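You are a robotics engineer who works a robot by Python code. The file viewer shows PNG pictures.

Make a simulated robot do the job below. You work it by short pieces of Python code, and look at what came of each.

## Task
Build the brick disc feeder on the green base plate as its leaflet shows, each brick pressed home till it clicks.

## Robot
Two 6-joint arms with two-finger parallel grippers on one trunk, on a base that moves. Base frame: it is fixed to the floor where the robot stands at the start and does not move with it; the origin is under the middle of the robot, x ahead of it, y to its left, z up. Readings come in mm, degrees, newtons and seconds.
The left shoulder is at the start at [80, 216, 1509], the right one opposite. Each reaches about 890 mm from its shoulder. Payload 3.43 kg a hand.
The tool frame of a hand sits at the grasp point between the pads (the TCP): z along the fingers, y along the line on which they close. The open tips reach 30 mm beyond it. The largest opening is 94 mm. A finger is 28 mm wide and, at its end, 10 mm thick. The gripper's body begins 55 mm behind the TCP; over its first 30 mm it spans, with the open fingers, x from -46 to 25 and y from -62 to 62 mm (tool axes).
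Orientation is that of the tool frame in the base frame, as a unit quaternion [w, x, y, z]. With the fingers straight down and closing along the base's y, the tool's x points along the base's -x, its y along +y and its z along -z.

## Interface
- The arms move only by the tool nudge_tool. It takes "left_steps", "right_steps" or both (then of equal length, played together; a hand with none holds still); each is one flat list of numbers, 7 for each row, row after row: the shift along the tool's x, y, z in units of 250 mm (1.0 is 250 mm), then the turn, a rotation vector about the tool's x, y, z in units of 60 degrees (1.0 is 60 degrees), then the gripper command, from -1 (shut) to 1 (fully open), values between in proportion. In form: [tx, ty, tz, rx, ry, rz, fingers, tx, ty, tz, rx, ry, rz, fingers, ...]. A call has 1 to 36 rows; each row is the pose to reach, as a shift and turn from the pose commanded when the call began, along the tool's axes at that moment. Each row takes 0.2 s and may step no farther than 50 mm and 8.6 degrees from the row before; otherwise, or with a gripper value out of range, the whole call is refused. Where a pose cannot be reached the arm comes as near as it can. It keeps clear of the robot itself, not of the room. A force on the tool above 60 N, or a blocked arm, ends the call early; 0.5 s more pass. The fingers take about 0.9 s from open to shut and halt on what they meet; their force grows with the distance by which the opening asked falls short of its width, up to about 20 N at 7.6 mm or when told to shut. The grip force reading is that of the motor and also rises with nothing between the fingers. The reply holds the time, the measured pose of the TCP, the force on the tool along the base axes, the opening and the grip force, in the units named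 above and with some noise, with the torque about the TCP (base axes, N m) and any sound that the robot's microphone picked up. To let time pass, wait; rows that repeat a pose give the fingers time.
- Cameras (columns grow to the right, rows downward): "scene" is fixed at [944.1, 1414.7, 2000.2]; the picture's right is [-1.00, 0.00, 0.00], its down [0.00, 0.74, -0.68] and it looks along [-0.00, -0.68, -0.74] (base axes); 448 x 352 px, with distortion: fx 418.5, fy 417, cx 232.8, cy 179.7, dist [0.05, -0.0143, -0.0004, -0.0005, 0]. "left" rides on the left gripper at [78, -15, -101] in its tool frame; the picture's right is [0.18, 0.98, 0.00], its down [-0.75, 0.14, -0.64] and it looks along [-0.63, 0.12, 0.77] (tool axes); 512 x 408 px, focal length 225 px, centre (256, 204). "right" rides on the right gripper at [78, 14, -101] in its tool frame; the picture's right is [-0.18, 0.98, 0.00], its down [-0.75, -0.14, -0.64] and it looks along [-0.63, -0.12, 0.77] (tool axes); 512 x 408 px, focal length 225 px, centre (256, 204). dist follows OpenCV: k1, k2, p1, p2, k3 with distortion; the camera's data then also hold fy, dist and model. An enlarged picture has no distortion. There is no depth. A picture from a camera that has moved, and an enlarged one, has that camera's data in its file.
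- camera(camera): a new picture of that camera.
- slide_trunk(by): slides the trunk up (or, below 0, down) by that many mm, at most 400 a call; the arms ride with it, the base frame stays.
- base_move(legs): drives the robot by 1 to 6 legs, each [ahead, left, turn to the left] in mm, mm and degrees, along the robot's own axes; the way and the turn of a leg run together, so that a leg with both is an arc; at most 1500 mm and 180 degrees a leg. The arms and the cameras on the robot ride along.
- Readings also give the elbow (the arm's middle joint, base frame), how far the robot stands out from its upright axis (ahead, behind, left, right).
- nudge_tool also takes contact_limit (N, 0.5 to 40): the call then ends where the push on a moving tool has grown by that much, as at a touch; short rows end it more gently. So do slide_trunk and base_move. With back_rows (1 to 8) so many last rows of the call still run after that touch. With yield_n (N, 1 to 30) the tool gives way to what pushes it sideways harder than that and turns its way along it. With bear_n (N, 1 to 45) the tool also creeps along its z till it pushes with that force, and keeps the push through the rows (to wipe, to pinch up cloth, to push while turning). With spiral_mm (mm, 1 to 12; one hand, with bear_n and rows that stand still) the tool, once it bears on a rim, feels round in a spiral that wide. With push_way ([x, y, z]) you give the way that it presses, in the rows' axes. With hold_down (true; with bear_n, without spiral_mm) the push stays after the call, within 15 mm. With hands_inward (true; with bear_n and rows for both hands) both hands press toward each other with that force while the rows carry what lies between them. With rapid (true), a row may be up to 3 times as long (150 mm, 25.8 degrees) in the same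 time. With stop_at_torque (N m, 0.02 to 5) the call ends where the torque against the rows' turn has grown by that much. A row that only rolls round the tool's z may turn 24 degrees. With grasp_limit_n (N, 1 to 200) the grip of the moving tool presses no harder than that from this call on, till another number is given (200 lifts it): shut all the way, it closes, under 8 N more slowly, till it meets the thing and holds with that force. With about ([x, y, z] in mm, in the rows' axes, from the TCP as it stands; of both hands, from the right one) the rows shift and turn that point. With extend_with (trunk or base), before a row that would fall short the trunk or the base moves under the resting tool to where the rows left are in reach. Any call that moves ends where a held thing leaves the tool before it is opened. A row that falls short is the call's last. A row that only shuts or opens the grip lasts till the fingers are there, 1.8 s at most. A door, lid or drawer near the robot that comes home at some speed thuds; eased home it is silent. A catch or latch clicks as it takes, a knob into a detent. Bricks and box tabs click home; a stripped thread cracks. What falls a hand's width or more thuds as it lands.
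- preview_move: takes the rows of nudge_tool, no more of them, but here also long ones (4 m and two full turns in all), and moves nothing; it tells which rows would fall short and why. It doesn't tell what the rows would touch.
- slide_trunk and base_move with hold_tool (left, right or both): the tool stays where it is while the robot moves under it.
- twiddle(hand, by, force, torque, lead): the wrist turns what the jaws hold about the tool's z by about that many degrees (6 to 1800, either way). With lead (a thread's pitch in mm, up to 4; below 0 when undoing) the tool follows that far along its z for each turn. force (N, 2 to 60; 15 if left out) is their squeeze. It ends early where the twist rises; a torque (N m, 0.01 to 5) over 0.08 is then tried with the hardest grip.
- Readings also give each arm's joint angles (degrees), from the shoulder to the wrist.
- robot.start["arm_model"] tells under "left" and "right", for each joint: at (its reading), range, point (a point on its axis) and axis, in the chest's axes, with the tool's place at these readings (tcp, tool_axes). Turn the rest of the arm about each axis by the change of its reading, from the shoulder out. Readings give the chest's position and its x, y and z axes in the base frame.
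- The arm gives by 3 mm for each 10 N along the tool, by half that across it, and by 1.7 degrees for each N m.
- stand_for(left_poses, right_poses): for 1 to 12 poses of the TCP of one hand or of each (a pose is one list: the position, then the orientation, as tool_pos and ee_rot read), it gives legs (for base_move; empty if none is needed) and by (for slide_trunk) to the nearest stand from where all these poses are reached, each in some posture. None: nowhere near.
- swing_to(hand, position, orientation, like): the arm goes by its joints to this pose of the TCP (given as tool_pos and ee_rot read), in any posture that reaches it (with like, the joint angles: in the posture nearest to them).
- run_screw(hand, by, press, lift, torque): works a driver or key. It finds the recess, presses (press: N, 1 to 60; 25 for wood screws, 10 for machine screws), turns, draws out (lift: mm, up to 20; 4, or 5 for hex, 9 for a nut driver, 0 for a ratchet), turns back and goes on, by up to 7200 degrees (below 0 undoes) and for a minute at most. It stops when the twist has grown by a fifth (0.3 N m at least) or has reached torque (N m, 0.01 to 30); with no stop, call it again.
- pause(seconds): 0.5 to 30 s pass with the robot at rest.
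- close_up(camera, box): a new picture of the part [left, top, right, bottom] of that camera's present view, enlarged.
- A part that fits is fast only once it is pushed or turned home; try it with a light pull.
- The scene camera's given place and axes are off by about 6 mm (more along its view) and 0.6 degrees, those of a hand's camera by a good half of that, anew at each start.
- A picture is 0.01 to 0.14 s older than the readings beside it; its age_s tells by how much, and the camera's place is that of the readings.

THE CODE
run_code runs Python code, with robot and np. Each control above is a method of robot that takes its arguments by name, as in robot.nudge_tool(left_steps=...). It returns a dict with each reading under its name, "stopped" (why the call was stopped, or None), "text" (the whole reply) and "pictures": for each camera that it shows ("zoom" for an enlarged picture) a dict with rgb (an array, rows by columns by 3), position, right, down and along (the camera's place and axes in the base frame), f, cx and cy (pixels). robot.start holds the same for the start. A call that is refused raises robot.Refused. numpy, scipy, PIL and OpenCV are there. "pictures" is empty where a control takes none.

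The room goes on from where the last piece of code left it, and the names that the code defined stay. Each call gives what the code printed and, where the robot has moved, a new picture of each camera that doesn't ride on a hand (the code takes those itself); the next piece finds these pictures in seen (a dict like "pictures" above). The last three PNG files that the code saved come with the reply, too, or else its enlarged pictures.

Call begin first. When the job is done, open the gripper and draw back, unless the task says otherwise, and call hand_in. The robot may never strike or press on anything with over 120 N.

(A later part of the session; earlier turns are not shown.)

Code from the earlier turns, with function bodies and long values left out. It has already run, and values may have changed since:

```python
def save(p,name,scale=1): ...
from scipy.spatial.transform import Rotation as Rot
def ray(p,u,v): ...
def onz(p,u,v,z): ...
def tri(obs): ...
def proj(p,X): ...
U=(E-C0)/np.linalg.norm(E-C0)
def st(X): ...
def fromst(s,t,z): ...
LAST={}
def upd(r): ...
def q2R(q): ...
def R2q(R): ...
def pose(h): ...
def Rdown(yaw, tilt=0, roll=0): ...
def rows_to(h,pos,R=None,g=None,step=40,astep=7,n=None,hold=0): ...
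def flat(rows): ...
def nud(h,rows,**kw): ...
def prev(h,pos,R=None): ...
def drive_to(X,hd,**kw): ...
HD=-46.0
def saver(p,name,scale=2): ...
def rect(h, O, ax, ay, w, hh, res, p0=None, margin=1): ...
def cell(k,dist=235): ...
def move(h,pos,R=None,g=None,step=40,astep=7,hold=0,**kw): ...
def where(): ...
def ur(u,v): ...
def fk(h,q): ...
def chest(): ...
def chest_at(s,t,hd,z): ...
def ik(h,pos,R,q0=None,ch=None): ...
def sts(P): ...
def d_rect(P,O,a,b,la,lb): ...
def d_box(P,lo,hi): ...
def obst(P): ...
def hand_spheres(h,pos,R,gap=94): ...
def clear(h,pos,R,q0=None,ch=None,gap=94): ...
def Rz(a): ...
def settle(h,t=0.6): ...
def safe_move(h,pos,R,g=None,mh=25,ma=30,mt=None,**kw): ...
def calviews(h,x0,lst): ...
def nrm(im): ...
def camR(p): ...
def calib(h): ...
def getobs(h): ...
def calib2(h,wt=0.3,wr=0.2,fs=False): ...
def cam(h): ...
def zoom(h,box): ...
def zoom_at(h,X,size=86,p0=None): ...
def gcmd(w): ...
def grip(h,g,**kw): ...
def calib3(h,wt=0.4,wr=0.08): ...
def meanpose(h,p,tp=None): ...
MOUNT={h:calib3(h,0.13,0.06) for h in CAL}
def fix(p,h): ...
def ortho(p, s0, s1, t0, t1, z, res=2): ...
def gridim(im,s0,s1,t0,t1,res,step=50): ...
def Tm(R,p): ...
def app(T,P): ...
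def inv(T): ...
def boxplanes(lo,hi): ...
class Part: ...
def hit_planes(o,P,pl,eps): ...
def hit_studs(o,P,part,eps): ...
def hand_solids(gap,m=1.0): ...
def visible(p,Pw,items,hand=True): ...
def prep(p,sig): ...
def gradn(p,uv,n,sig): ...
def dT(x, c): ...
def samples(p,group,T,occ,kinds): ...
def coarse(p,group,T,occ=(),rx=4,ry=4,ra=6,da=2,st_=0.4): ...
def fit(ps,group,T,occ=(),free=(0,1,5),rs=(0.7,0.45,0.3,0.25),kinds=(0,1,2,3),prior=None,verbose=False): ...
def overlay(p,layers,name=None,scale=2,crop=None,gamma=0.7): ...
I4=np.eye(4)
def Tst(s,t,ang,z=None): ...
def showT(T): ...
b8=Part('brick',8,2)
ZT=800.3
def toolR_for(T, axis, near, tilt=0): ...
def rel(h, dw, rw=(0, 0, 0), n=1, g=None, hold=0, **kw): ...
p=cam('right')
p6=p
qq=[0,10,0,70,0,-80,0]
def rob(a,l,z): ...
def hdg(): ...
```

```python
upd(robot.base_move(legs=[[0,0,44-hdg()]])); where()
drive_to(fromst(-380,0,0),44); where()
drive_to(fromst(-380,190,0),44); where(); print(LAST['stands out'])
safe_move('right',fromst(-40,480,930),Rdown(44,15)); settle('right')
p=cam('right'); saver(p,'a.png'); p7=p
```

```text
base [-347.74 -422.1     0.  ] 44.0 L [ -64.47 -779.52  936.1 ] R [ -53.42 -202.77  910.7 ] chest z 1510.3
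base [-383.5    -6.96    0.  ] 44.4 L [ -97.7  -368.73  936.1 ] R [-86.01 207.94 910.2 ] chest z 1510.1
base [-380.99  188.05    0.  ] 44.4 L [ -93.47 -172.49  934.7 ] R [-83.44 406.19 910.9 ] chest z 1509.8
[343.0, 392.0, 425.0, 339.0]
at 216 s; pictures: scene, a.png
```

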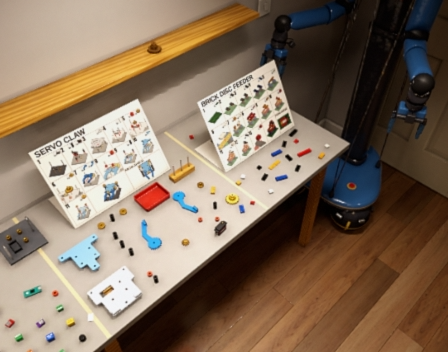

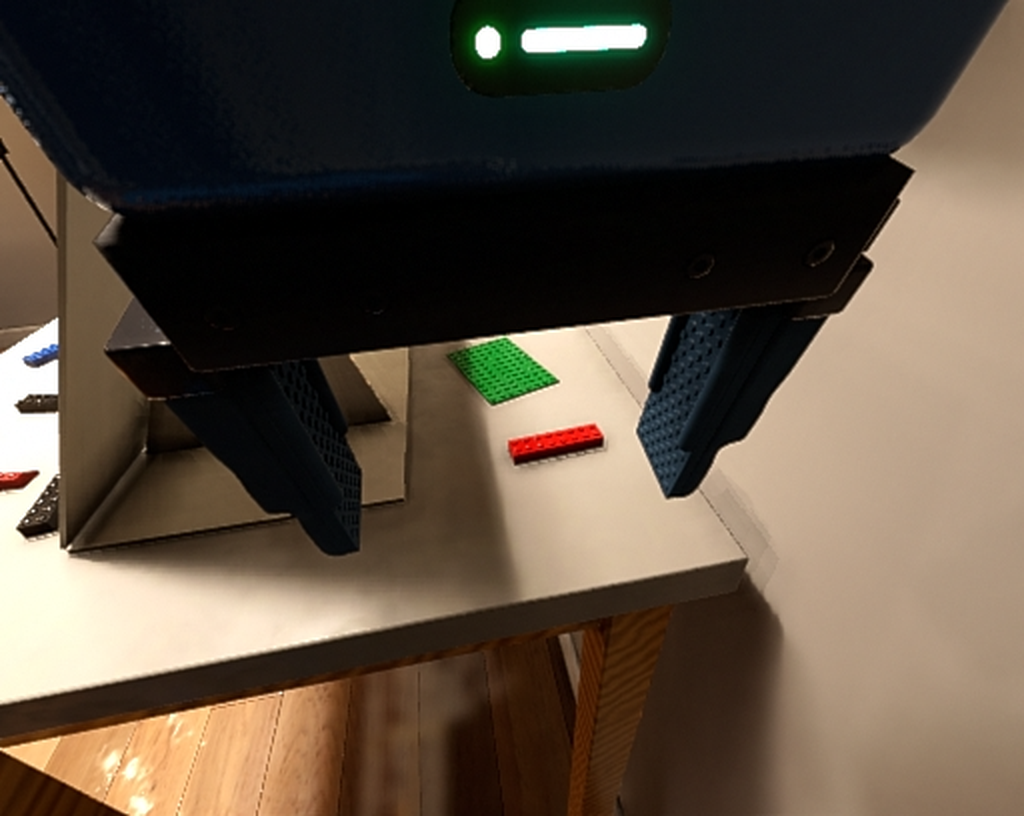

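```python
for n,(u,v,z_) in dict(r8a=(513,446,810),r8b=(599,430,810),p1=(447,354,803),p2=(505,337,803),p3=(558,380,803),p4=(494,403,803),foot=(404,499,802),strut=(390,420,802),strut2=(146,451,802),tc=(746,560,800)).items(): print(n,st(onz(p7,*ur(u,v),z_)))
safe_move('right',fromst(40,500,930),Rdown(44,0)); settle('right')
p=cam('right'); saver(p,'a.png'); p8=p
```

```text
r8a [ 91.3 496.8 810. ]
r8b [ 94.53 557.86 810.  ]
p1 [244.81 460.01 803.  ]
p2 [265.16 518.88 803.  ]
p3 [174.77 549.65 803.  ]
p4 [154.19 492.22 803.  ]
foot [ 66.38 423.55 802.  ]
strut [152.16 411.03 802.  ]
strut2 [155.82 235.19 802.  ]
tc [-14.37 601.27 800.  ]
unsafe at 0.5 {'err': np.float64(0.0), 'q': array([ 17., -11.,   0., 105.,   2., -87., -17.]), 'hand': {'leaf': 72, 'strut': 183, 'leaf2': 587, 'pins': 511, 'shelf': 26, 'wall': 58}, 'arm': {'leaf': 104, 'strut': 275, 'leaf2': 603, 'pins': 565, 'shelf': 26, 'wall': 66, 'table': 278}} 98
at 216 s; pictures: scene, a.png
```

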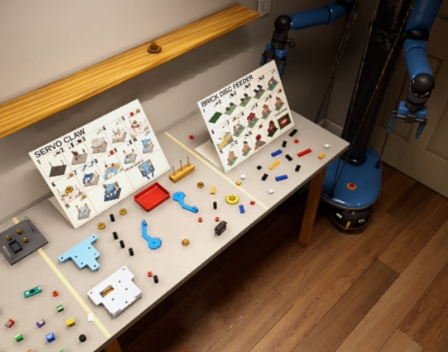

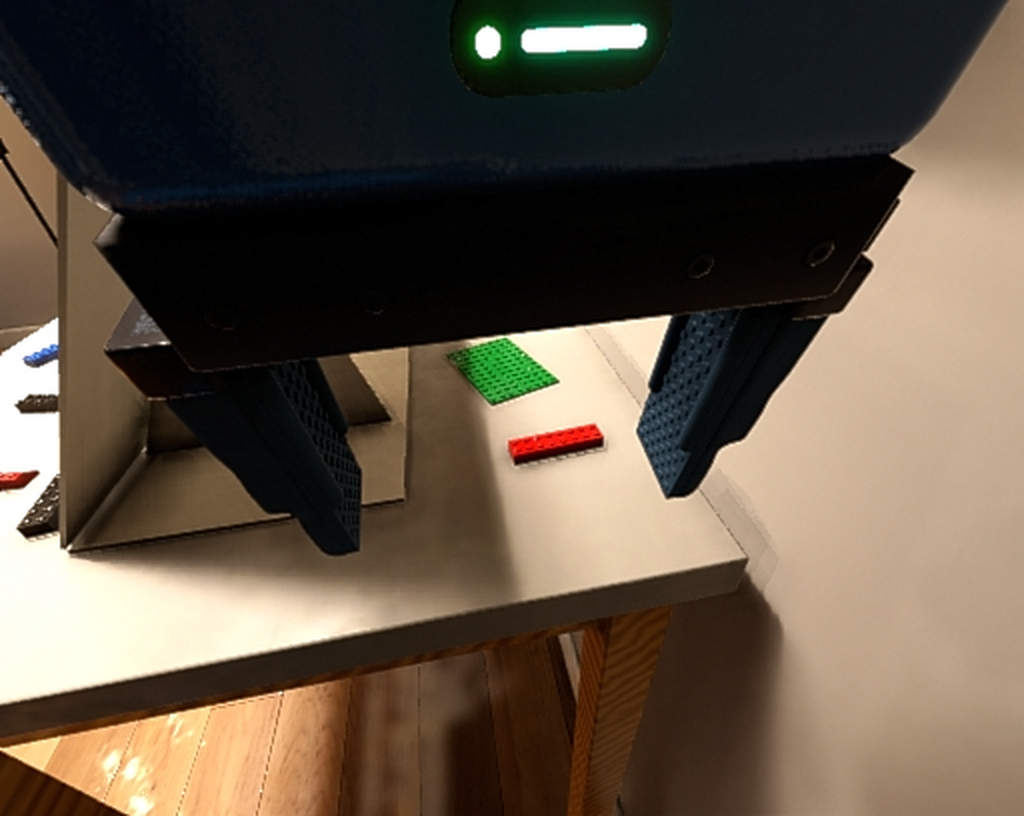

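```python
def obst(P):
    Q=sts(P); b=np.array([0,0.46,0.888]); a=np.array([1.,0,0])
    return dict(leaf=d_rect(Q,np.array([60,230,800.]),a,b,430,303),
      strut=d_rect(Q,np.array([148,414,800.]),a,np.array([0,-0.45,0.893]),260,200),
      leaf2=d_rect(Q,np.array([625,400,800.]),a,b,440,303),
      pins=d_box(Q,[530,300,800],[665,385,885]),
      shelf=d_box(Q,[35,470,1180],[1700,620,1235]),wall=615-Q[:,1],table=d_box(Q,[-20,-10,740],[2600,600,ZT]))
H='right'
def Ttool(p): return Tm(p['toolR'],p['toolp'])
def locate(part,T,h=H,size=None,wide=False,free=(0,1,5),occ=(),at=None):
    p0=cam(h); X=app(T,[0,0,part.h] if at is None else at)
    if size is None:
        cs=app(T,np.array([[sx*part.a,sy*part.b,z] for sx in(-1,1) for sy in(-1,1) for z in(0,part.h)])); uv=proj(p0,cs)
        size=max(86,np.ptp(uv[:,0])+(30 if wide else 14),(np.ptp(uv[:,1])+(30 if wide else 14))*512/408)
    z=zoom_at(h,X,size,p0); g=[(part,I4)]
    T=coarse(z,g,T,occ,rx=6,ry=6,ra=10,da=2,st_=0.5) if wide else coarse(z,g,T,occ,rx=2.4,ry=2.4,ra=2,da=1)
    T,info=fit(z,g,T,occ,free=free); T,info=fit(z,g,T,occ,free=free,rs=(0.4,0.3,0.25))
    return T,z,info
def flatT(T,z=None):
    p=T[:3,3].copy(); p[2]=ZT if z is None else z
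    return Tm(Rz(np.degrees(np.arctan2(T[1,0],T[0,0]))),p)
upd(robot.slide_trunk(by=-1)) 
safe_move('right',fromst(-40,480,875),Rdown(44,0))
upd(robot.slide_trunk(by=-110,hold_tool='right')); where()
T=Tst(93,527,93)
R,a=toolR_for(T,'y',HD); print(a)
print(clear('right',fromst(93,527,870),R,gap=40))
safe_move('right',fromst(0,500,870),R,g=gcmd(40),mh=15)
safe_move('right',fromst(93,527,870),R,mh=15); settle(H)
T,z,info=locate(b8,T,wide=True); print(showT(T),info); overlay(z,[([(b8,T)],(0,255,0))],'a.png')
```

```text
base [-380.98  188.62    0.  ] 44.4 L [ -92.76 -168.33  825.3 ] R [-41.34 482.1  875.1 ] chest z 1401.4
-43.0
{'err': np.float64(0.0), 'q': array([  18.,    9.,    0.,   93.,   -0., -101.,   70.]), 'hand': {'leaf': 74, 'strut': 90, 'leaf2': 471, 'pins': 399, 'shelf': 50, 'wall': 33, 'table': 40}, 'arm': {'leaf': 86, 'strut': 176, 'leaf2': 477, 'pins': 442, 'shelf': 50, 'wall': 33, 'table': 209}}
[ 91.84 526.96 800.3   94.62   0.     0.  ] {'n': 928, 'inl': 0.56, 'med': 0.069, 'd': array([ 0., -0.,  0.,  0.,  0., -0.])}
at 226 s; pictures: scene, a.png
```

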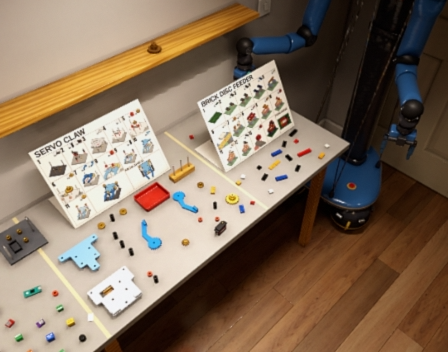

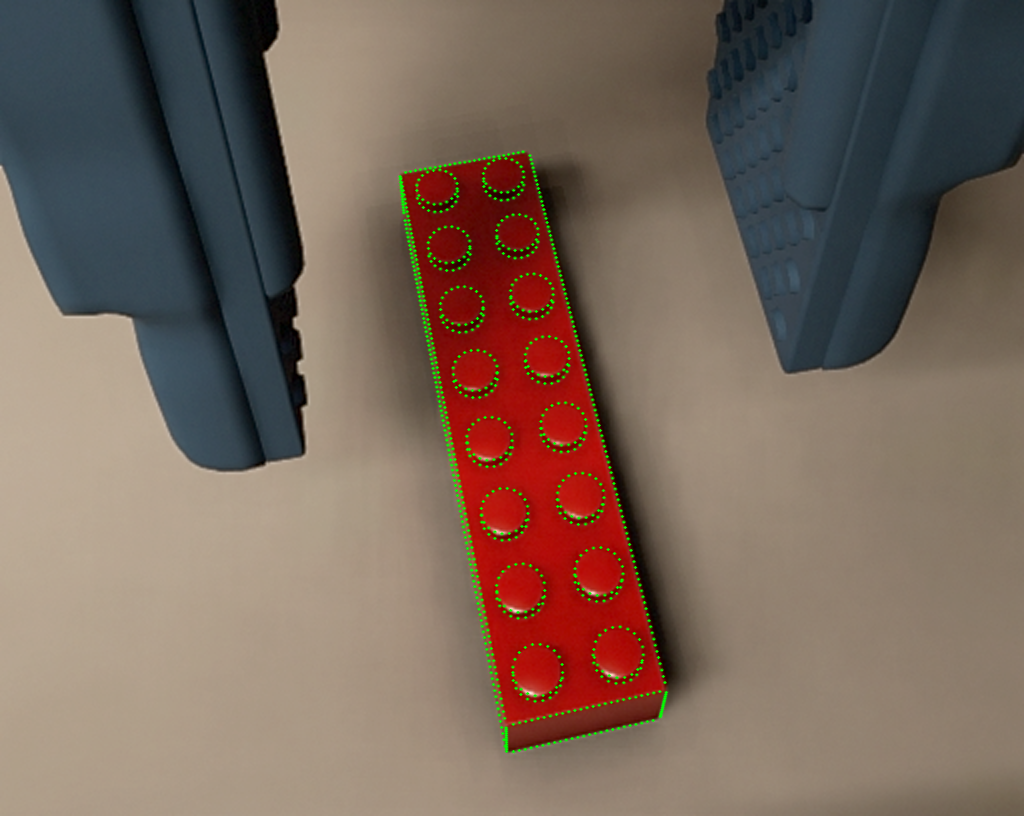

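```python
def correct(h,Tcur,Tdes,n=None,hold=2,**kw):
    d=Tdes[:3,3]-Tcur[:3,3]; rv=np.degrees(Rot.from_matrix(Tdes[:3,:3]@Tcur[:3,:3].T).as_rotvec())
    if n is None: n=int(max(1,np.ceil(np.linalg.norm(d)/12),np.ceil(np.linalg.norm(rv)/4)))
    return rel(h,d,rv,n=n,hold=hold,**kw)
def grasp_T(T,axis,near,tip,xoff=0,tilt=0):
    R,a=toolR_for(T,axis,near,tilt); Rv=Rdown(a)
    return Tm(R,T[:3,3]+[0,0,tip]+Rv@[xoff,0,0]-R@[0,0,30])
def intool(z,T):
    G=inv(Ttool(z))@T; return G
def showG(G):
    Rr=np.diag([1,-1,-1.])@G[:3,:3]; e=Rot.from_matrix(Rr).as_euler('ZYX',degrees=True)
    return np.r_[G[:3,3],e].round(2)
def descend_on(part,T,z,axis,near,tip,xoff=0,tilt=0,free=(0,1,5),tol=0.5,ztol=0.35):
    for up in (12,2.5,0,0,0,0):
        D=grasp_T(T,axis,near,tip+up,xoff,tilt)
        if up==0:
            e=D[:3,3]-z['toolp']; el=z['toolR'].T@e
            if abs(el[1])<tol and abs(el[0])<2*tol and abs(e[2])<ztol: break
        r=correct(H,Ttool(z),D,hold=3)
        T,z,info=locate(part,flatT(T),free=free)
        print(up,showG(intool(z,T)),info['inl'],r.get(H+'_mean force'))
        if np.linalg.norm(r[H+'_mean force'])>4: print('force!'); break
    return T,z
def held(part,G,free=(0,1,2,3,4,5),prior=(0.3,0.3,0.5,0.5,0.5,0.3),at=None,size=None,occ=()):
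    p0=cam(H); T=Ttool(p0)@G
    if size is None:
        cs=app(T,np.array([[sx*part.a,sy*part.b,z] for sx in(-1,1) for sy in(-1,1) for z in(0,part.h)])); uv=proj(p0,cs)
        size=max(86,np.ptp(uv[:,0])+14,(np.ptp(uv[:,1])+14)*512/408)
    z=zoom_at(H,app(T,[0,0,part.h/2] if at is None else at),size,p0); g=[(part,I4)]; T=Ttool(z)@G
    T=coarse(z,g,T,occ,rx=1.2,ry=1.2,ra=1,da=0.5,st_=0.2)
    T,info=fit(z,g,T,occ,free=free,prior=prior); T,info=fit(z,g,T,occ,free=free,rs=(0.4,0.3,0.25),prior=prior)
    return intool(z,T),z,info
T,z=descend_on(b8,T,z,'y',HD,2.5,free=(0,1,2,5))
G=intool(z,T)
r=grip(H,-1); print(r['right_finger_gap'],r['right_grasp_force'],r['right_force'])
r=rel(H,[0,0,30],n=3,hold=1)
G,z,info=held(b8,G); print(showG(G),info,LAST['right_finger_gap']); overlay(z,[([(b8,Ttool(z)@G)],(0,255,0))],'a.png')
```

```text
12 [   0.54   -0.34   43.59 -179.79    0.11    0.06] 0.67 [-0.22, 0.07, 0.01]
2.5 [   1.13    0.48   34.83 -179.84    0.13    0.08] 0.63 [0.23, -0.34, 0.45]
0 [  0.04  -0.06  32.35 179.76  -0.19  -0.24] 0.63 [-0.01, 0.31, -0.07]
15.1 20.2 [0.6, -0.3, 0.2]
[ -0.35  -0.27  32.48 180.    -0.89  -0.03] {'n': 613, 'inl': 0.72, 'med': 0.05, 'd': array([ 0.  ,  0.  ,  0.  ,  0.01, -0.  , -0.  ])} 15.0
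at 231 s; pictures: scene, a.png
```

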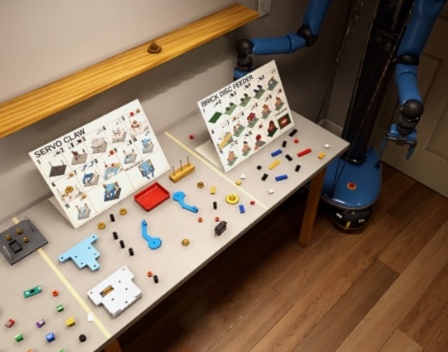

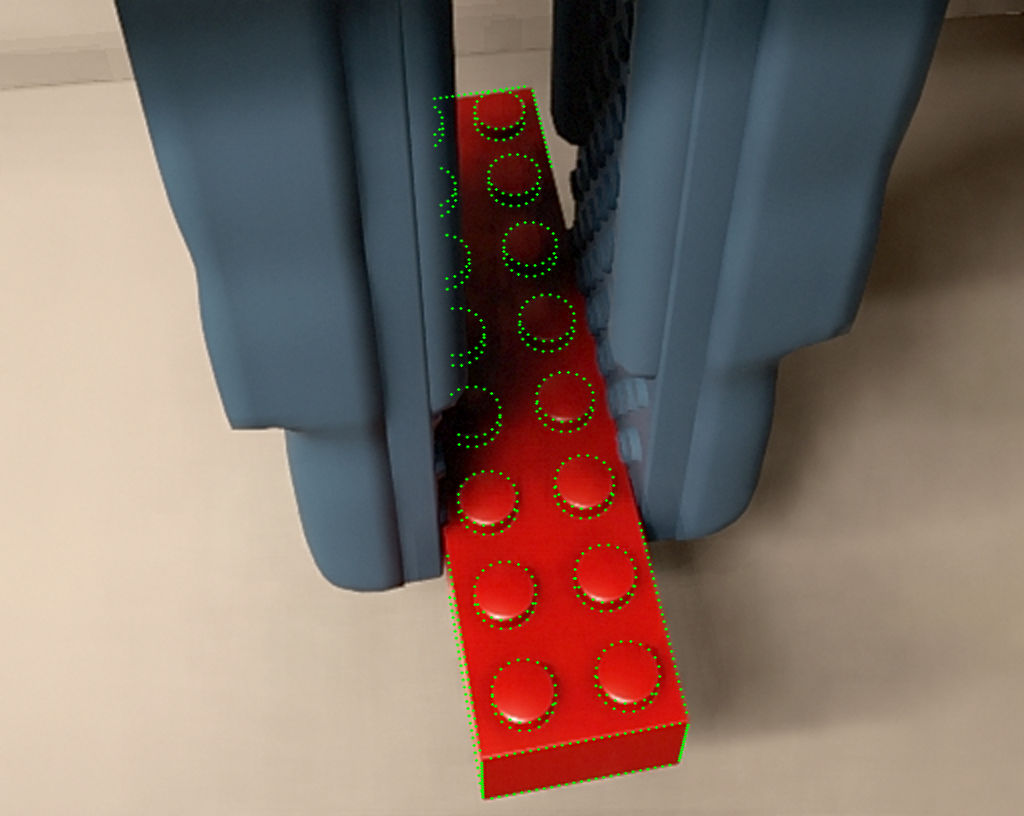

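```python
def hand_solids(gap,m=1.0):
    L=[boxplanes([-46,-64,-200],[27,64,-53])]
    for sy in(-1,1):
        for z0,z1,th,inn in((18,30,10,0.6),(12,18,10,2.4),(-15,12,17,2.4),(-60,-15,22,2.4)):
            y=sorted([sy*(gap/2-inn),sy*(gap/2+th+m)]); L.append(boxplanes([-14-m,y[0],z0-m],[14+m,y[1],z1+m]))
    return L
def must(r):
    if r is None or r['stopped']: raise Exception('move failed')
    return r
def setdown(G,Tb,opening):
    # Tb: wanted pose of the held part on the table
    D=Tb@inv(G); settle(H,0.5)
    must(safe_move(H,D[:3,3]+[0,0,10],D[:3,:3],mt=0,mh=15,step=20)); settle(H,0.5)
    r=rel(H,[0,0,-(pose(H)[0][2]-D[2,3])-4],n=12,contact_limit=2.5)
    r=settle(H,0.5); print('down',r[H+'_mean force'],pose(H)[0][2]-D[2,3])
    r=grip(H,gcmd(opening)); rel(H,[0,0,35],n=3)
must(safe_move(H,fromst(-50,480,870),pose(H)[1],mh=15))
must(safe_move(H,fromst(-40,400,870),Rdown(44),mh=15))
must(safe_move(H,fromst(-30,200,870),Rdown(44),mh=15))
Tb=Tst(45,18,0); D=Tb@inv(G)
if D[:3,0]@U>0: Tb=Tst(45,18,180); D=Tb@inv(G)
print(prev(H,D[:3,3]+[0,0,40],D[:3,:3]))
must(safe_move(H,D[:3,3]+[0,0,40],D[:3,:3],mh=15)); settle(H)
saver(cam(H),'a.png')
```

```text
every row is in reach
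at 239 s; pictures: scene, a.png
```

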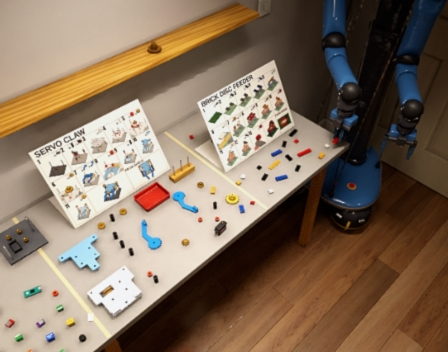

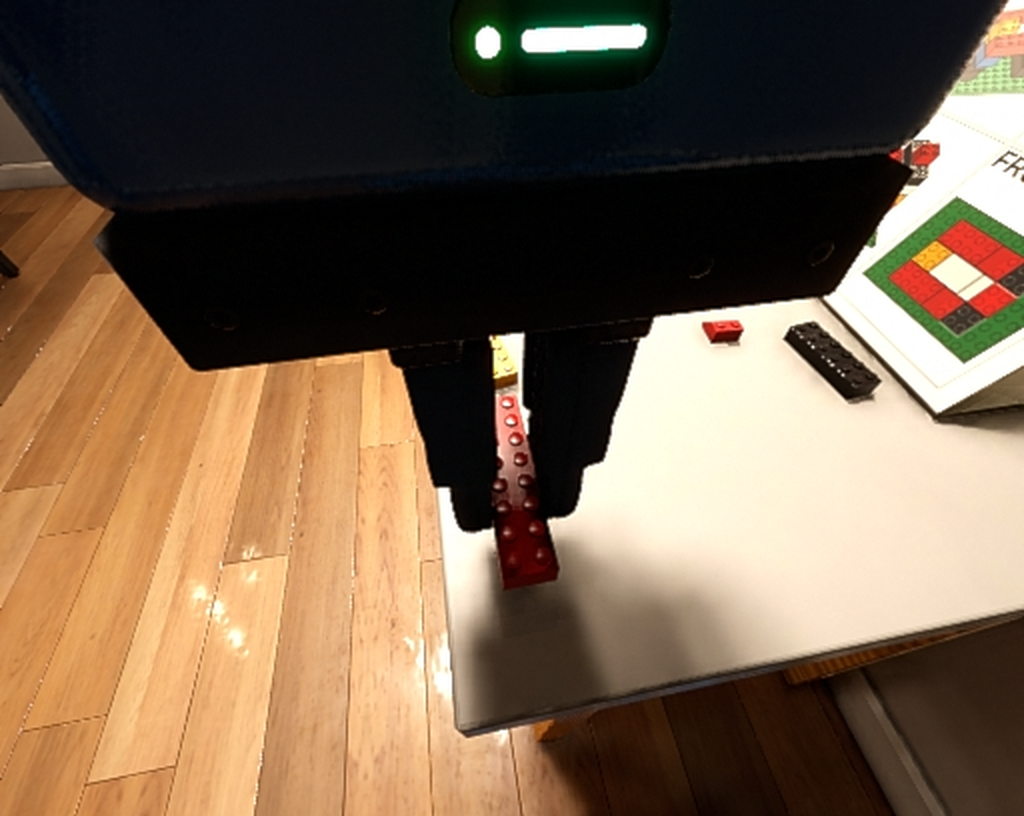

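```python
setdown(G,Tb,22)
TR8b,z,info=locate(b8,Tb,wide=True); print(showT(TR8b),info)
must(safe_move(H,fromst(-30,200,875),Rdown(44),mh=15))
must(safe_move(H,fromst(-40,480,875),Rdown(44),g=1,mh=15))
GP=Part('plate',12,8)
T=Tst(210,505,18.5)
R,a=toolR_for(T,'y',44); print(a, clear(H,fromst(210,505,831),R), clear(H,fromst(210,505,870),R))
```

```text
STOPPED: stopped in row 11 (right hand): the force on the tool changed by as much as was asked; the commanded pose now lies on the row's line, as far along as the tool got
down [-0.15, 0.3, 1.21] 0.7148316083851114
[ 45.77  13.26 800.3  179.58   0.     0.  ] {'n': 800, 'inl': 0.5, 'med': 0.096, 'd': array([-0.,  0.,  0.,  0.,  0., -0.])}
62.5 {'err': np.float64(0.0), 'q': array([ 11.,  28.,   0.,  57.,  -0., -85., -29.]), 'hand': {'leaf': 85, 'strut': 31, 'leaf2': 358, 'pins': 294, 'shelf': 89, 'wall': 46, 'table': 1}, 'arm': {'leaf': 50, 'strut': 127, 'leaf2': 360, 'pins': 319, 'shelf': 51, 'wall': 55, 'table': 181}} {'err': np.float64(0.0), 'q': array([ 11.,  27.,   0.,  65.,  -0., -93., -29.]), 'hand': {'leaf': 81, 'strut': 47, 'leaf2': 356, 'pins': 299, 'shelf': 50, 'wall': 46, 'table': 40}, 'arm': {'leaf': 51, 'strut': 141, 'leaf2': 361, 'pins': 336, 'shelf': 38, 'wall': 55, 'table': 220}}
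at 251 s; pictures: scene, 391_zoom.png
```

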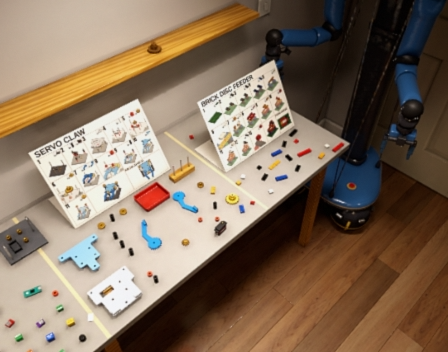

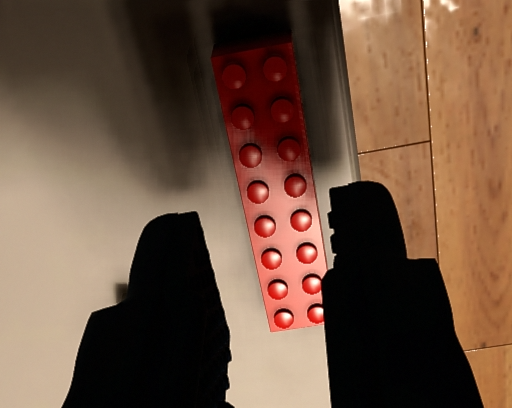

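```python
must(safe_move(H,fromst(100,500,870),R,mh=15))
must(safe_move(H,fromst(210,505,866),R,mh=15)); settle(H); where()
T,z,info=locate(GP,T,wide=True); print(showT(T),info); overlay(z,[([(GP,T)],(255,0,255))],'a.png')
```

```text
base [-380.98  188.62    0.  ] 44.4 L [ -93.77 -169.72  824.3 ] R [208.48 503.86 867.9 ] chest z 1400.7
[208.77 505.68 800.3   18.49   0.     0.  ] {'n': 3586, 'inl': 0.39, 'med': 0.125, 'd': array([-0., -0.,  0.,  0.,  0., -0.])}
at 254 s; pictures: scene, a.png
```

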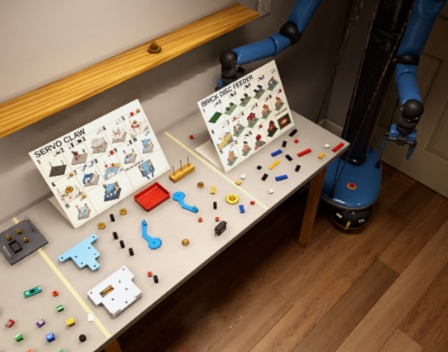

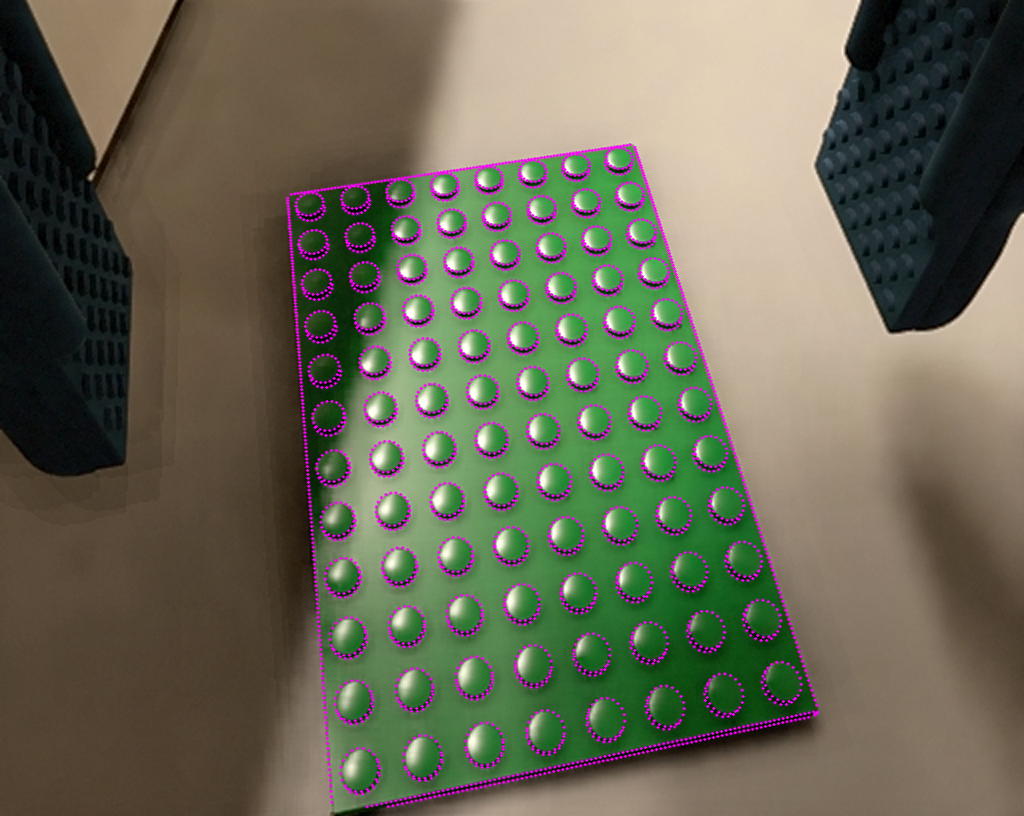

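```python
grip(H,gcmd(78))
T,z,info=locate(GP,T,free=(0,1,2,5)); print(showT(T),info)
T,z=descend_on(GP,T,z,'y',44,0.5,free=(0,1,2,5),ztol=0.3)
G=intool(z,T)
r=grip(H,-1); print(r['right_finger_gap'],r['right_grasp_force'],r['right_force'])
r=rel(H,[0,0,8],n=3,hold=2); print(r['right_mean force'],r['right_finger_gap'])
G,z,info=held(GP,G); print(showG(G),info,LAST['right_finger_gap']); overlay(z,[([(GP,Ttool(z)@G)],(255,0,255))],'a.png')
```

```text
[208.49 505.45 800.62  18.56   0.     0.  ] {'n': 3502, 'inl': 0.4, 'med': 0.121, 'd': array([-0.  , -0.01, -0.  ,  0.  ,  0.  , -0.01])}
12 [-0.71  2.32 42.16 -0.25  0.06  0.17] 0.51 [0.27, 0.09, -0.16]
2.5 [-0.48 -0.06 34.09  0.28 -0.05 -0.3 ] 0.51 [0.1, 0.13, -0.26]
0 [ 0.21 -0.58 29.87  0.21 -0.07 -0.18] 0.53 [-0.25, -0.22, 1.15]
0 [ 0.21  0.82 29.83 -0.27  0.19  0.13] 0.52 [0.5, 0.46, 0.26]
0 [-0.22 -0.09 30.37  0.18 -0.29  0.45] 0.53 [0.03, 0.12, -0.25]
62.7 19.5 [-0.6, -0.8, 0.8]
[-0.06, 0.18, 0.0] 62.7
[ 0.15 -0.23 29.83  0.17 -0.34  0.1 ] {'n': 3314, 'inl': 0.51, 'med': 0.096, 'd': array([-0., -0.,  0.,  0., -0., -0.])} 62.7
at 262 s; pictures: scene, a.png
```

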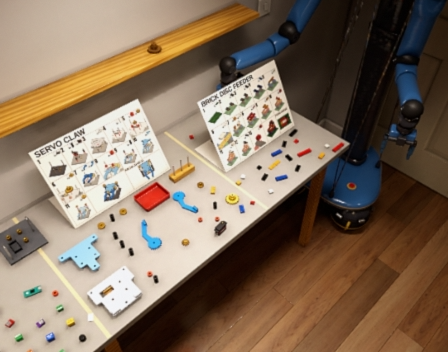

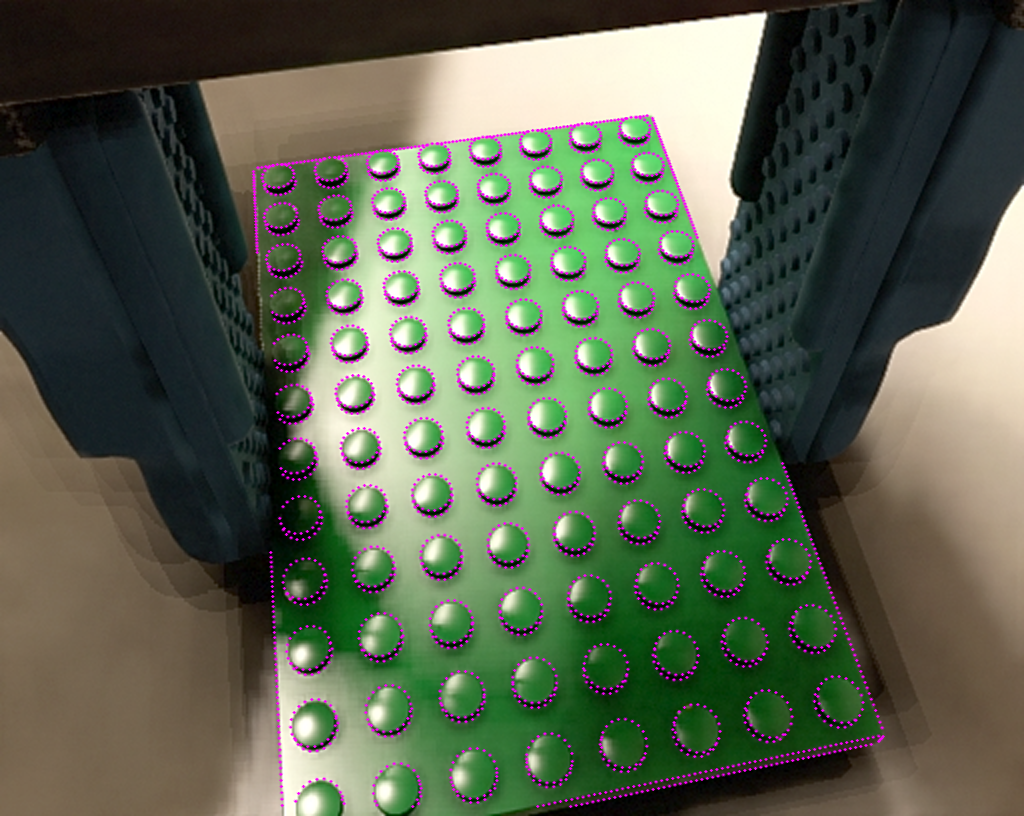

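```python
def fine(h,pos,R,tol=1.0,n=3):
    for i in range(n):
        settle(h,0.5); p,Rc=pose(h)
        if np.linalg.norm(p-pos)<tol: break
        correct(h,Tm(Rc,p),Tm(R,pos),hold=1)
def setdown(G,Tb,opening):
    D=Tb@inv(G); settle(H,0.5)
    must(safe_move(H,D[:3,3]+[0,0,14],D[:3,:3],mt=0,mh=15,step=20)); fine(H,D[:3,3]+[0,0,12],D[:3,:3],1.5)
    r=rel(H,[0,0,-(pose(H)[0][2]-D[2,3])-4],n=14,contact_limit=2.5)
    r=settle(H,0.5); print('down',r[H+'_mean force'],pose(H)[0]-D[:3,3])
    r=grip(H,gcmd(opening)); rel(H,[0,0,35],n=3,hold=2)
rel(H,[0,0,28],n=3)
must(safe_move(H,fromst(100,500,866),pose(H)[1],mh=15,step=25))
must(safe_move(H,fromst(-45,480,870),Rdown(44),mh=15,step=25))
must(safe_move(H,fromst(-40,180,870),Rdown(44),mh=15,step=25))
Tb=Tst(62,122,0); D=Tb@inv(G)
if D[:3,0]@U>0: Tb=Tst(62,122,180); D=Tb@inv(G)
must(safe_move(H,D[:3,3]+[0,0,35],D[:3,:3],mh=15,step=25)); settle(H); print(LAST['right_finger_gap'])
setdown(G,Tb,74)
TP,z,info=locate(GP,Tb,wide=True,free=(0,1,2,5)); print(showT(TP),info); saver(cam(H),'a.png')
```

```text
62.7
STOPPED: stopped in row 13 (right hand): the force on the tool changed by as much as was asked; the commanded pose now lies on the row's line, as far along as the tool got
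down [0.04, 0.63, 0.95] [-0.11 -0.22  0.27]
[ 63.92 122.48 799.92  -0.22   0.     0.  ] {'n': 3610, 'inl': 0.39, 'med': 0.131, 'd': array([ 0., -0.,  0.,  0.,  0., -0.])}
at 282 s; pictures: scene, a.png
```

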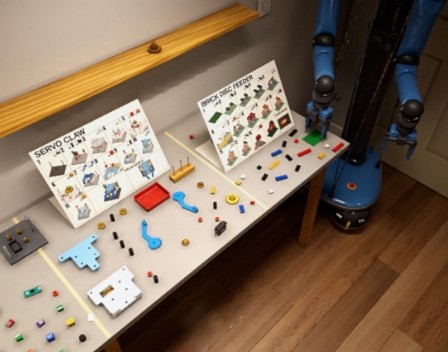

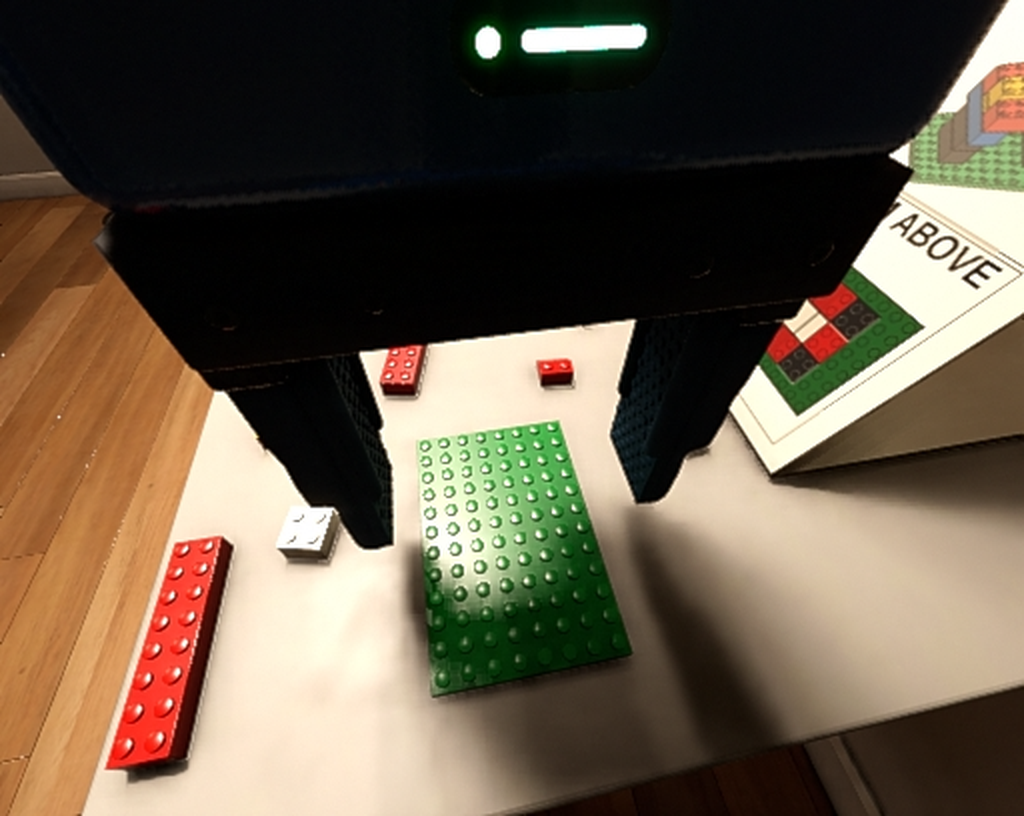

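```python
must(safe_move(H,fromst(-40,180,875),Rdown(44),g=gcmd(40),mh=15))
must(safe_move(H,fromst(-40,480,875),Rdown(44),mh=15))
must(safe_move(H,fromst(240,505,875),Rdown(44,15),mh=15)); settle(H)
p=cam(H); b22=Part('brick',2,2)
z=zoom_at(H,fromst(436,492,805),86); 
best=None
for a0 in (0,20,40,60,80):
    T=coarse(z,[(b22,I4)],Tst(440,495,a0),rx=14,ry=14,ra=10,da=4,st_=0.8); T,info=fit(z,[(b22,I4)],T)
    if best is None or info['inl']>best[1]['inl']: best=(T,info)
T,info=best; print(showT(T),info); overlay(z,[([(b22,T)],(0,255,0))],'a.png'); TR2=T
for (s_,t_,cz) in((-300,188,1250),(-300,188,1200),(-280,200,1230),(-280,200,1200)):
    ch=chest_at(s_,t_,44,cz); print(s_,t_,cz)
    for zz in (832,865):
      for tl in(0,12):
        R,a=toolR_for(T,'y',44,tl)
        c=clear('right',T[:3,3]*[1,1,0]+[0,0,zz],R,q0=qq,ch=ch,gap=30); print('  ',zz,tl,round(a),c['err'],c['q'],{k:v for k,v in c['hand'].items() if v<60},{k:v for k,v in c['arm'].items() if v<70})
```

```text
Traceback (most recent call last):
  File "code47", line 9, in <module>
    T=coarse(z,[(b22,I4)],Tst(440,495,a0),rx=14,ry=14,ra=10,da=4,st_=0.8); T,info=fit(z,[(b22,I4)],T)
  File "code32", line 86, in coarse
    uv=proj(p,app(T,(P@Rz(a).T)[None]+G[:,None])); g=gradn(p,uv,n[None],sig); sc=np.sqrt(g).mean(1); i=sc.argmax()
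                                                     ~~~~~^^^^^^^^^^^^^^^^^^
  File "code32", line 69, in gradn
    a=cv2.remap(gx,m,None,cv2.INTER_LINEAR).reshape(-1,3)[:N_].reshape(*sh,3); b=cv2.remap(gy,m,None,cv2.INTER_LINEAR).reshape(-1,3)[:N_].reshape(*sh,3)
      ~~~~~~~~~^^^^^^^^^^^^^^^^^^^^^^^^^^^^
cv2.error: OpenCV(4.12.0) /io/opencv/modules/imgproc/src/imgwarp.cpp:1703: error: (-215:Assertion failed) !_map1.empty() in function 'remap'
at 288 s; pictures: scene, 452_zoom.png
```

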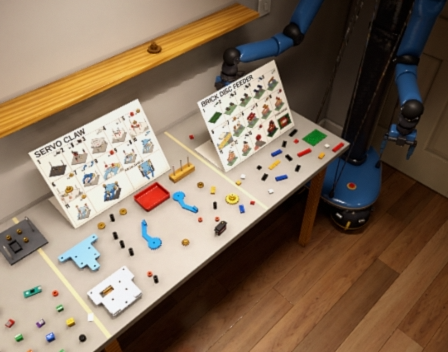

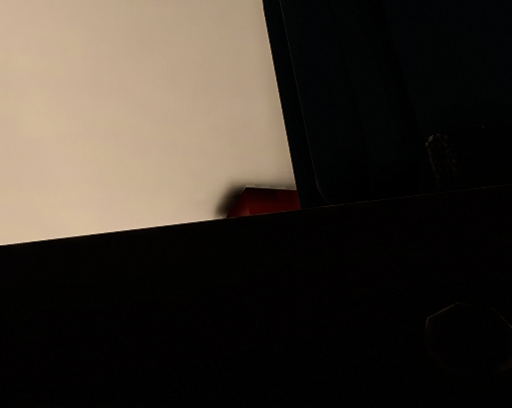

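```python
must(safe_move(H,fromst(280,500,875),Rdown(44,32),mh=15)); settle(H)
z=zoom_at(H,fromst(436,492,805),86); 
best=None
for a0 in (0,20,40,60,80):
    T=coarse(z,[(b22,I4)],Tst(440,495,a0),rx=14,ry=14,ra=10,da=4,st_=0.8); T,info=fit(z,[(b22,I4)],T)
    if best is None or info['inl']>best[1]['inl']: best=(T,info)
T,info=best; print(showT(T),info); overlay(z,[([(b22,T)],(0,255,0))],'a.png',scale=1); TR2=T
for (s_,t_,cz) in((-300,188,1250),(-300,188,1200),(-280,200,1230),(-280,200,1200)):
    ch=chest_at(s_,t_,44,cz); print(s_,t_,cz)
    for zz in (832,865):
      for tl in(0,12):
        R,a=toolR_for(T,'y',44,tl)
        c=clear('right',T[:3,3]*[1,1,0]+[0,0,zz],R,q0=qq,ch=ch,gap=30); print('  ',zz,tl,round(a),c['err'],c['q'],{k:v for k,v in c['hand'].items() if v<60},{k:v for k,v in c['arm'].items() if v<70})
```

```text
[442.6  489.29 800.3   70.46   0.     0.  ] {'n': 294, 'inl': 0.35, 'med': 0.177, 'd': array([-0.14,  0.64,  0.  ,  0.  ,  0.  ,  0.46])}
-300 188 1250
   832 0 114 12.5 [  7.  66.   0.  12.  -0. -76. -78.] {'strut': 56, 'wall': 14, 'table': 2} {'leaf': 43, 'shelf': -19}
   832 12 114 8.3 [ 11.  66.   0.  12.  12. -75. -84.] {'strut': 53, 'wall': -6, 'table': 1} {'leaf': 65, 'shelf': -30, 'wall': 33}
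   865 0 114 5.8 [  7.  69.   0.  12.  -0. -80. -78.] {'shelf': 55, 'wall': 14, 'table': 35} {'leaf': 53, 'shelf': -25}
   865 12 114 1.4 [ 11.  69.   0.  12.  12. -79. -84.] {'shelf': 59, 'wall': -6, 'table': 34} {'shelf': -39, 'wall': 31}
-300 188 1200
   832 0 114 2.8 [  7.  70.   0.  12.  -0. -82. -78.] {'strut': 56, 'wall': 14, 'table': 2} {'leaf': 36, 'shelf': 1}
   832 12 114 0.0 [ 11.  65.   0.  22.  12. -86. -82.] {'strut': 53, 'wall': -6, 'table': 1} {'leaf': 41, 'shelf': 14, 'wall': 31}
   865 0 114 0.0 [  7.  68.   0.  24.  -0. -92. -78.] {'shelf': 55, 'wall': 14, 'table': 35} {'leaf': 29, 'shelf': 10}
   865 12 114 0.0 [ 11.  64.   0.  32.  12. -94. -81.] {'shelf': 59, 'wall': -6, 'table': 34} {'leaf': 37, 'shelf': 21, 'wall': 31}
-280 200 1230
   832 0 114 0.0 [  7.  59.   0.  31.  -0. -90. -77.] {'strut': 56, 'wall': 14, 'table': 2} {'leaf': 28, 'shelf': 8}
   832 12 114 0.0 [ 10.  56.   0.  37.  12. -90. -80.] {'strut': 53, 'wall': -6, 'table': 1} {'leaf': 40, 'shelf': 18, 'wall': 31}
   865 0 114 0.0 [  7.  58.   0.  38.  -0. -97. -77.] {'shelf': 55, 'wall': 14, 'table': 35} {'leaf': 27, 'shelf': 11}
   865 12 114 0.0 [ 10.  55.   0.  43.  12. -96. -79.] {'shelf': 59, 'wall': -6, 'table': 34} {'leaf': 40, 'shelf': 19, 'wall': 31}
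-280 200 1200
   832 0 114 0.0 [  7.  58.   0.  38.  -0. -96. -77.] {'strut': 56, 'wall': 14, 'table': 2} {'leaf': 21, 'shelf': 38}
   832 12 114 0.0 [ 10.  55.   0.  43.  12. -96. -79.] {'strut': 53, 'wall': -6, 'table': 1} {'leaf': 37, 'shelf': 46, 'wall': 31}
   865 0 114 0.0 [   7.   59.    0.   43.   -0. -102.  -77.] {'shelf': 55, 'wall': 14, 'table': 35} {'leaf': 21, 'shelf': 37}
   865 12 114 0.0 [  10.   56.    0.   47.   12. -101.  -78.] {'shelf': 59, 'wall': -6, 'table': 34} {'leaf': 37, 'shelf': 44, 'wall': 31}
at 289 s; pictures: scene, a.png
```

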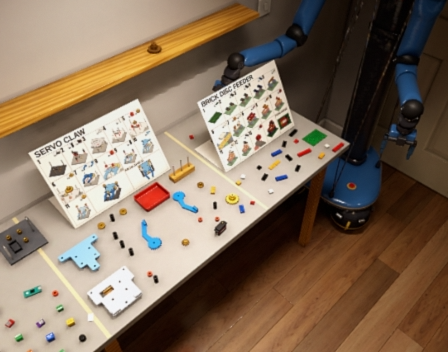

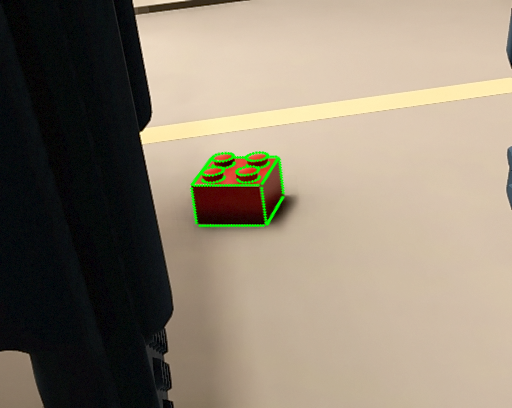

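```python
def chk(s_,t_,cz,pos,R):
    c=clear('right',pos,R,q0=qq,ch=chest_at(s_,t_,44,cz),gap=30); print((s_,t_,cz),st(pos).round(),c['err'],c['q'],{k:v for k,v in c['hand'].items() if v<60},{k:v for k,v in c['arm'].items() if v<70})
chk(-380,188,1400,fromst(200,505,870),Rdown(44,10))
chk(-280,235,1400,fromst(200,505,870),Rdown(44,10))
chk(-280,235,1300,fromst(200,505,870),Rdown(44,10))
chk(-280,235,1300,fromst(340,505,865),Rdown(44,10))
chk(-280,235,1210,fromst(340,505,865),Rdown(44,10))
for cz in(1230,1210,1190):
  for tl in (0,8):
    for zz in(862,832): chk(-280,235,cz,fromst(442,489,zz),Rdown(24,tl))
r=robot.close_up(camera='scene',box=[290,130,410,250]); save(r['pictures']['zoom'],'c.png',1.5)
```

```text
(-380, 188, 1400) [200. 505. 870.] 0.0 [ 12.  19.   0.  77.   2. -87. -12.] {'shelf': 53, 'wall': 47, 'table': 39} {'leaf': 56, 'shelf': 53, 'wall': 55}
(-280, 235, 1400) [200. 505. 870.] 0.0 [  9.   2.   0. 100.   1. -93.  -8.] {'shelf': 53, 'wall': 47, 'table': 39} {'leaf': 65, 'shelf': 53, 'wall': 55}
(-280, 235, 1300) [200. 505. 870.] 0.0 [   9.    6.    0.  114.    2. -110.   -8.] {'shelf': 53, 'wall': 47, 'table': 39} {'shelf': 53, 'wall': 55}
(-280, 235, 1300) [340. 505. 865.] 0.0 [   6.   27.    0.   83.    1. -100.   -6.] {'shelf': 58, 'wall': 47, 'table': 34} {'leaf': 69, 'shelf': 58, 'wall': 55}
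(-280, 235, 1210) [340. 505. 865.] 0.0 [   6.   32.    0.   92.    1. -114.   -6.] {'shelf': 58, 'wall': 47, 'table': 34} {'shelf': 58, 'wall': 55, 'table': 67}
(-280, 235, 1230) [442. 489. 862.] 0.0 [  3.  57.   0.  40.  -0. -97.  17.] {'shelf': 58, 'wall': 55, 'table': 32} {'leaf': 44, 'shelf': 10}
(-280, 235, 1230) [442. 489. 832.] 0.0 [  3.  57.   0.  34.  -0. -92.  17.] {'strut': 55, 'wall': 55, 'table': 2} {'leaf': 45, 'shelf': 8}
(-280, 235, 1230) [442. 489. 862.] 0.0 [  3.  49.   0.  55.  -2. -97.  17.] {'leaf': 55, 'wall': 59, 'table': 31} {'leaf': 41, 'shelf': 41}
(-280, 235, 1230) [442. 489. 832.] 0.0 [  3.  49.   0.  51.  -2. -92.  17.] {'strut': 58, 'wall': 59, 'table': 1} {'leaf': 42, 'shelf': 43}
(-280, 235, 1210) [442. 489. 862.] 0.0 [   3.   57.    0.   43.   -0. -101.   17.] {'shelf': 58, 'wall': 55, 'table': 32} {'leaf': 42, 'shelf': 28}
(-280, 235, 1210) [442. 489. 832.] 0.0 [  3.  57.   0.  39.  -0. -96.  17.] {'strut': 55, 'wall': 55, 'table': 2} {'leaf': 42, 'shelf': 29}
(-280, 235, 1210) [442. 489. 862.] 0.0 [   3.   50.    0.   57.   -2. -100.   17.] {'leaf': 55, 'wall': 59, 'table': 31} {'leaf': 42, 'shelf': 53}
(-280, 235, 1210) [442. 489. 832.] 0.0 [  3.  49.   0.  54.  -2. -95.  17.] {'strut': 58, 'wall': 59, 'table': 1} {'leaf': 44, 'shelf': 56}
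(-280, 235, 1190) [442. 489. 862.] 0.0 [   3.   58.    0.   46.   -0. -104.   17.] {'shelf': 58, 'wall': 55, 'table': 32} {'leaf': 42, 'shelf': 42}
(-280, 235, 1190) [442. 489. 832.] 0.0 [  3.  57.   0.  42.  -0. -99.  17.] {'strut': 55, 'wall': 55, 'table': 2} {'leaf': 42, 'shelf': 45}
(-280, 235, 1190) [442. 489. 862.] 0.0 [   3.   51.    0.   59.   -2. -102.   17.] {'leaf': 55, 'wall': 59, 'table': 31} {'leaf': 46, 'shelf': 60}
(-280, 235, 1190) [442. 489. 832.] 0.0 [  3.  50.   0.  56.  -2. -98.  17.] {'strut': 58, 'wall': 59, 'table': 1} {'leaf': 49}
at 289 s; pictures: c.png
```

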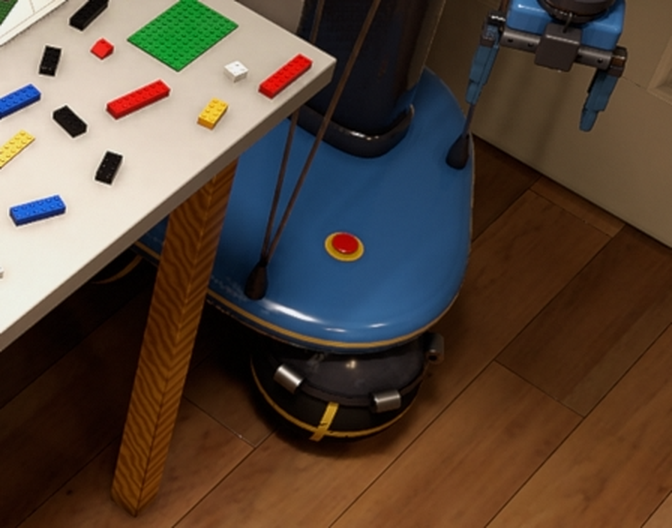

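```python
zz=r['pictures']['zoom']
for n,(u,v,z_) in dict(leg=(137,514,0),leg2=(113,500,0),front=(215,312,250),front2=(140,250,250),wheel=(320,385,100),anchor=(257,295,290)).items(): print(n,st(onz(zz,u/1.5,v/1.5,z_)))
must(safe_move(H,fromst(200,505,870),Rdown(44,10),mh=15))
r=drive_to(fromst(-325,228,0),None,hold_tool='right'); where(); print(LAST['stands out'])
```

```text
leg [65.74 66.16  0.  ]
leg2 [ 71.32 101.49  -0.  ]
front [-82.31 103.74 250.  ]
front2 [-95.74 233.46 250.  ]
wheel [-198.1    -6.39  100.  ]
anchor [-109.42   68.59  290.  ]
base [-321.52  230.97    0.  ] 44.3 L [ -38.25 -129.77  825.8 ] R [203.67 503.38 870.5 ] chest z 1401.7
[558.0, 397.0, 422.0, 348.0]
at 293 s; pictures: scene
```

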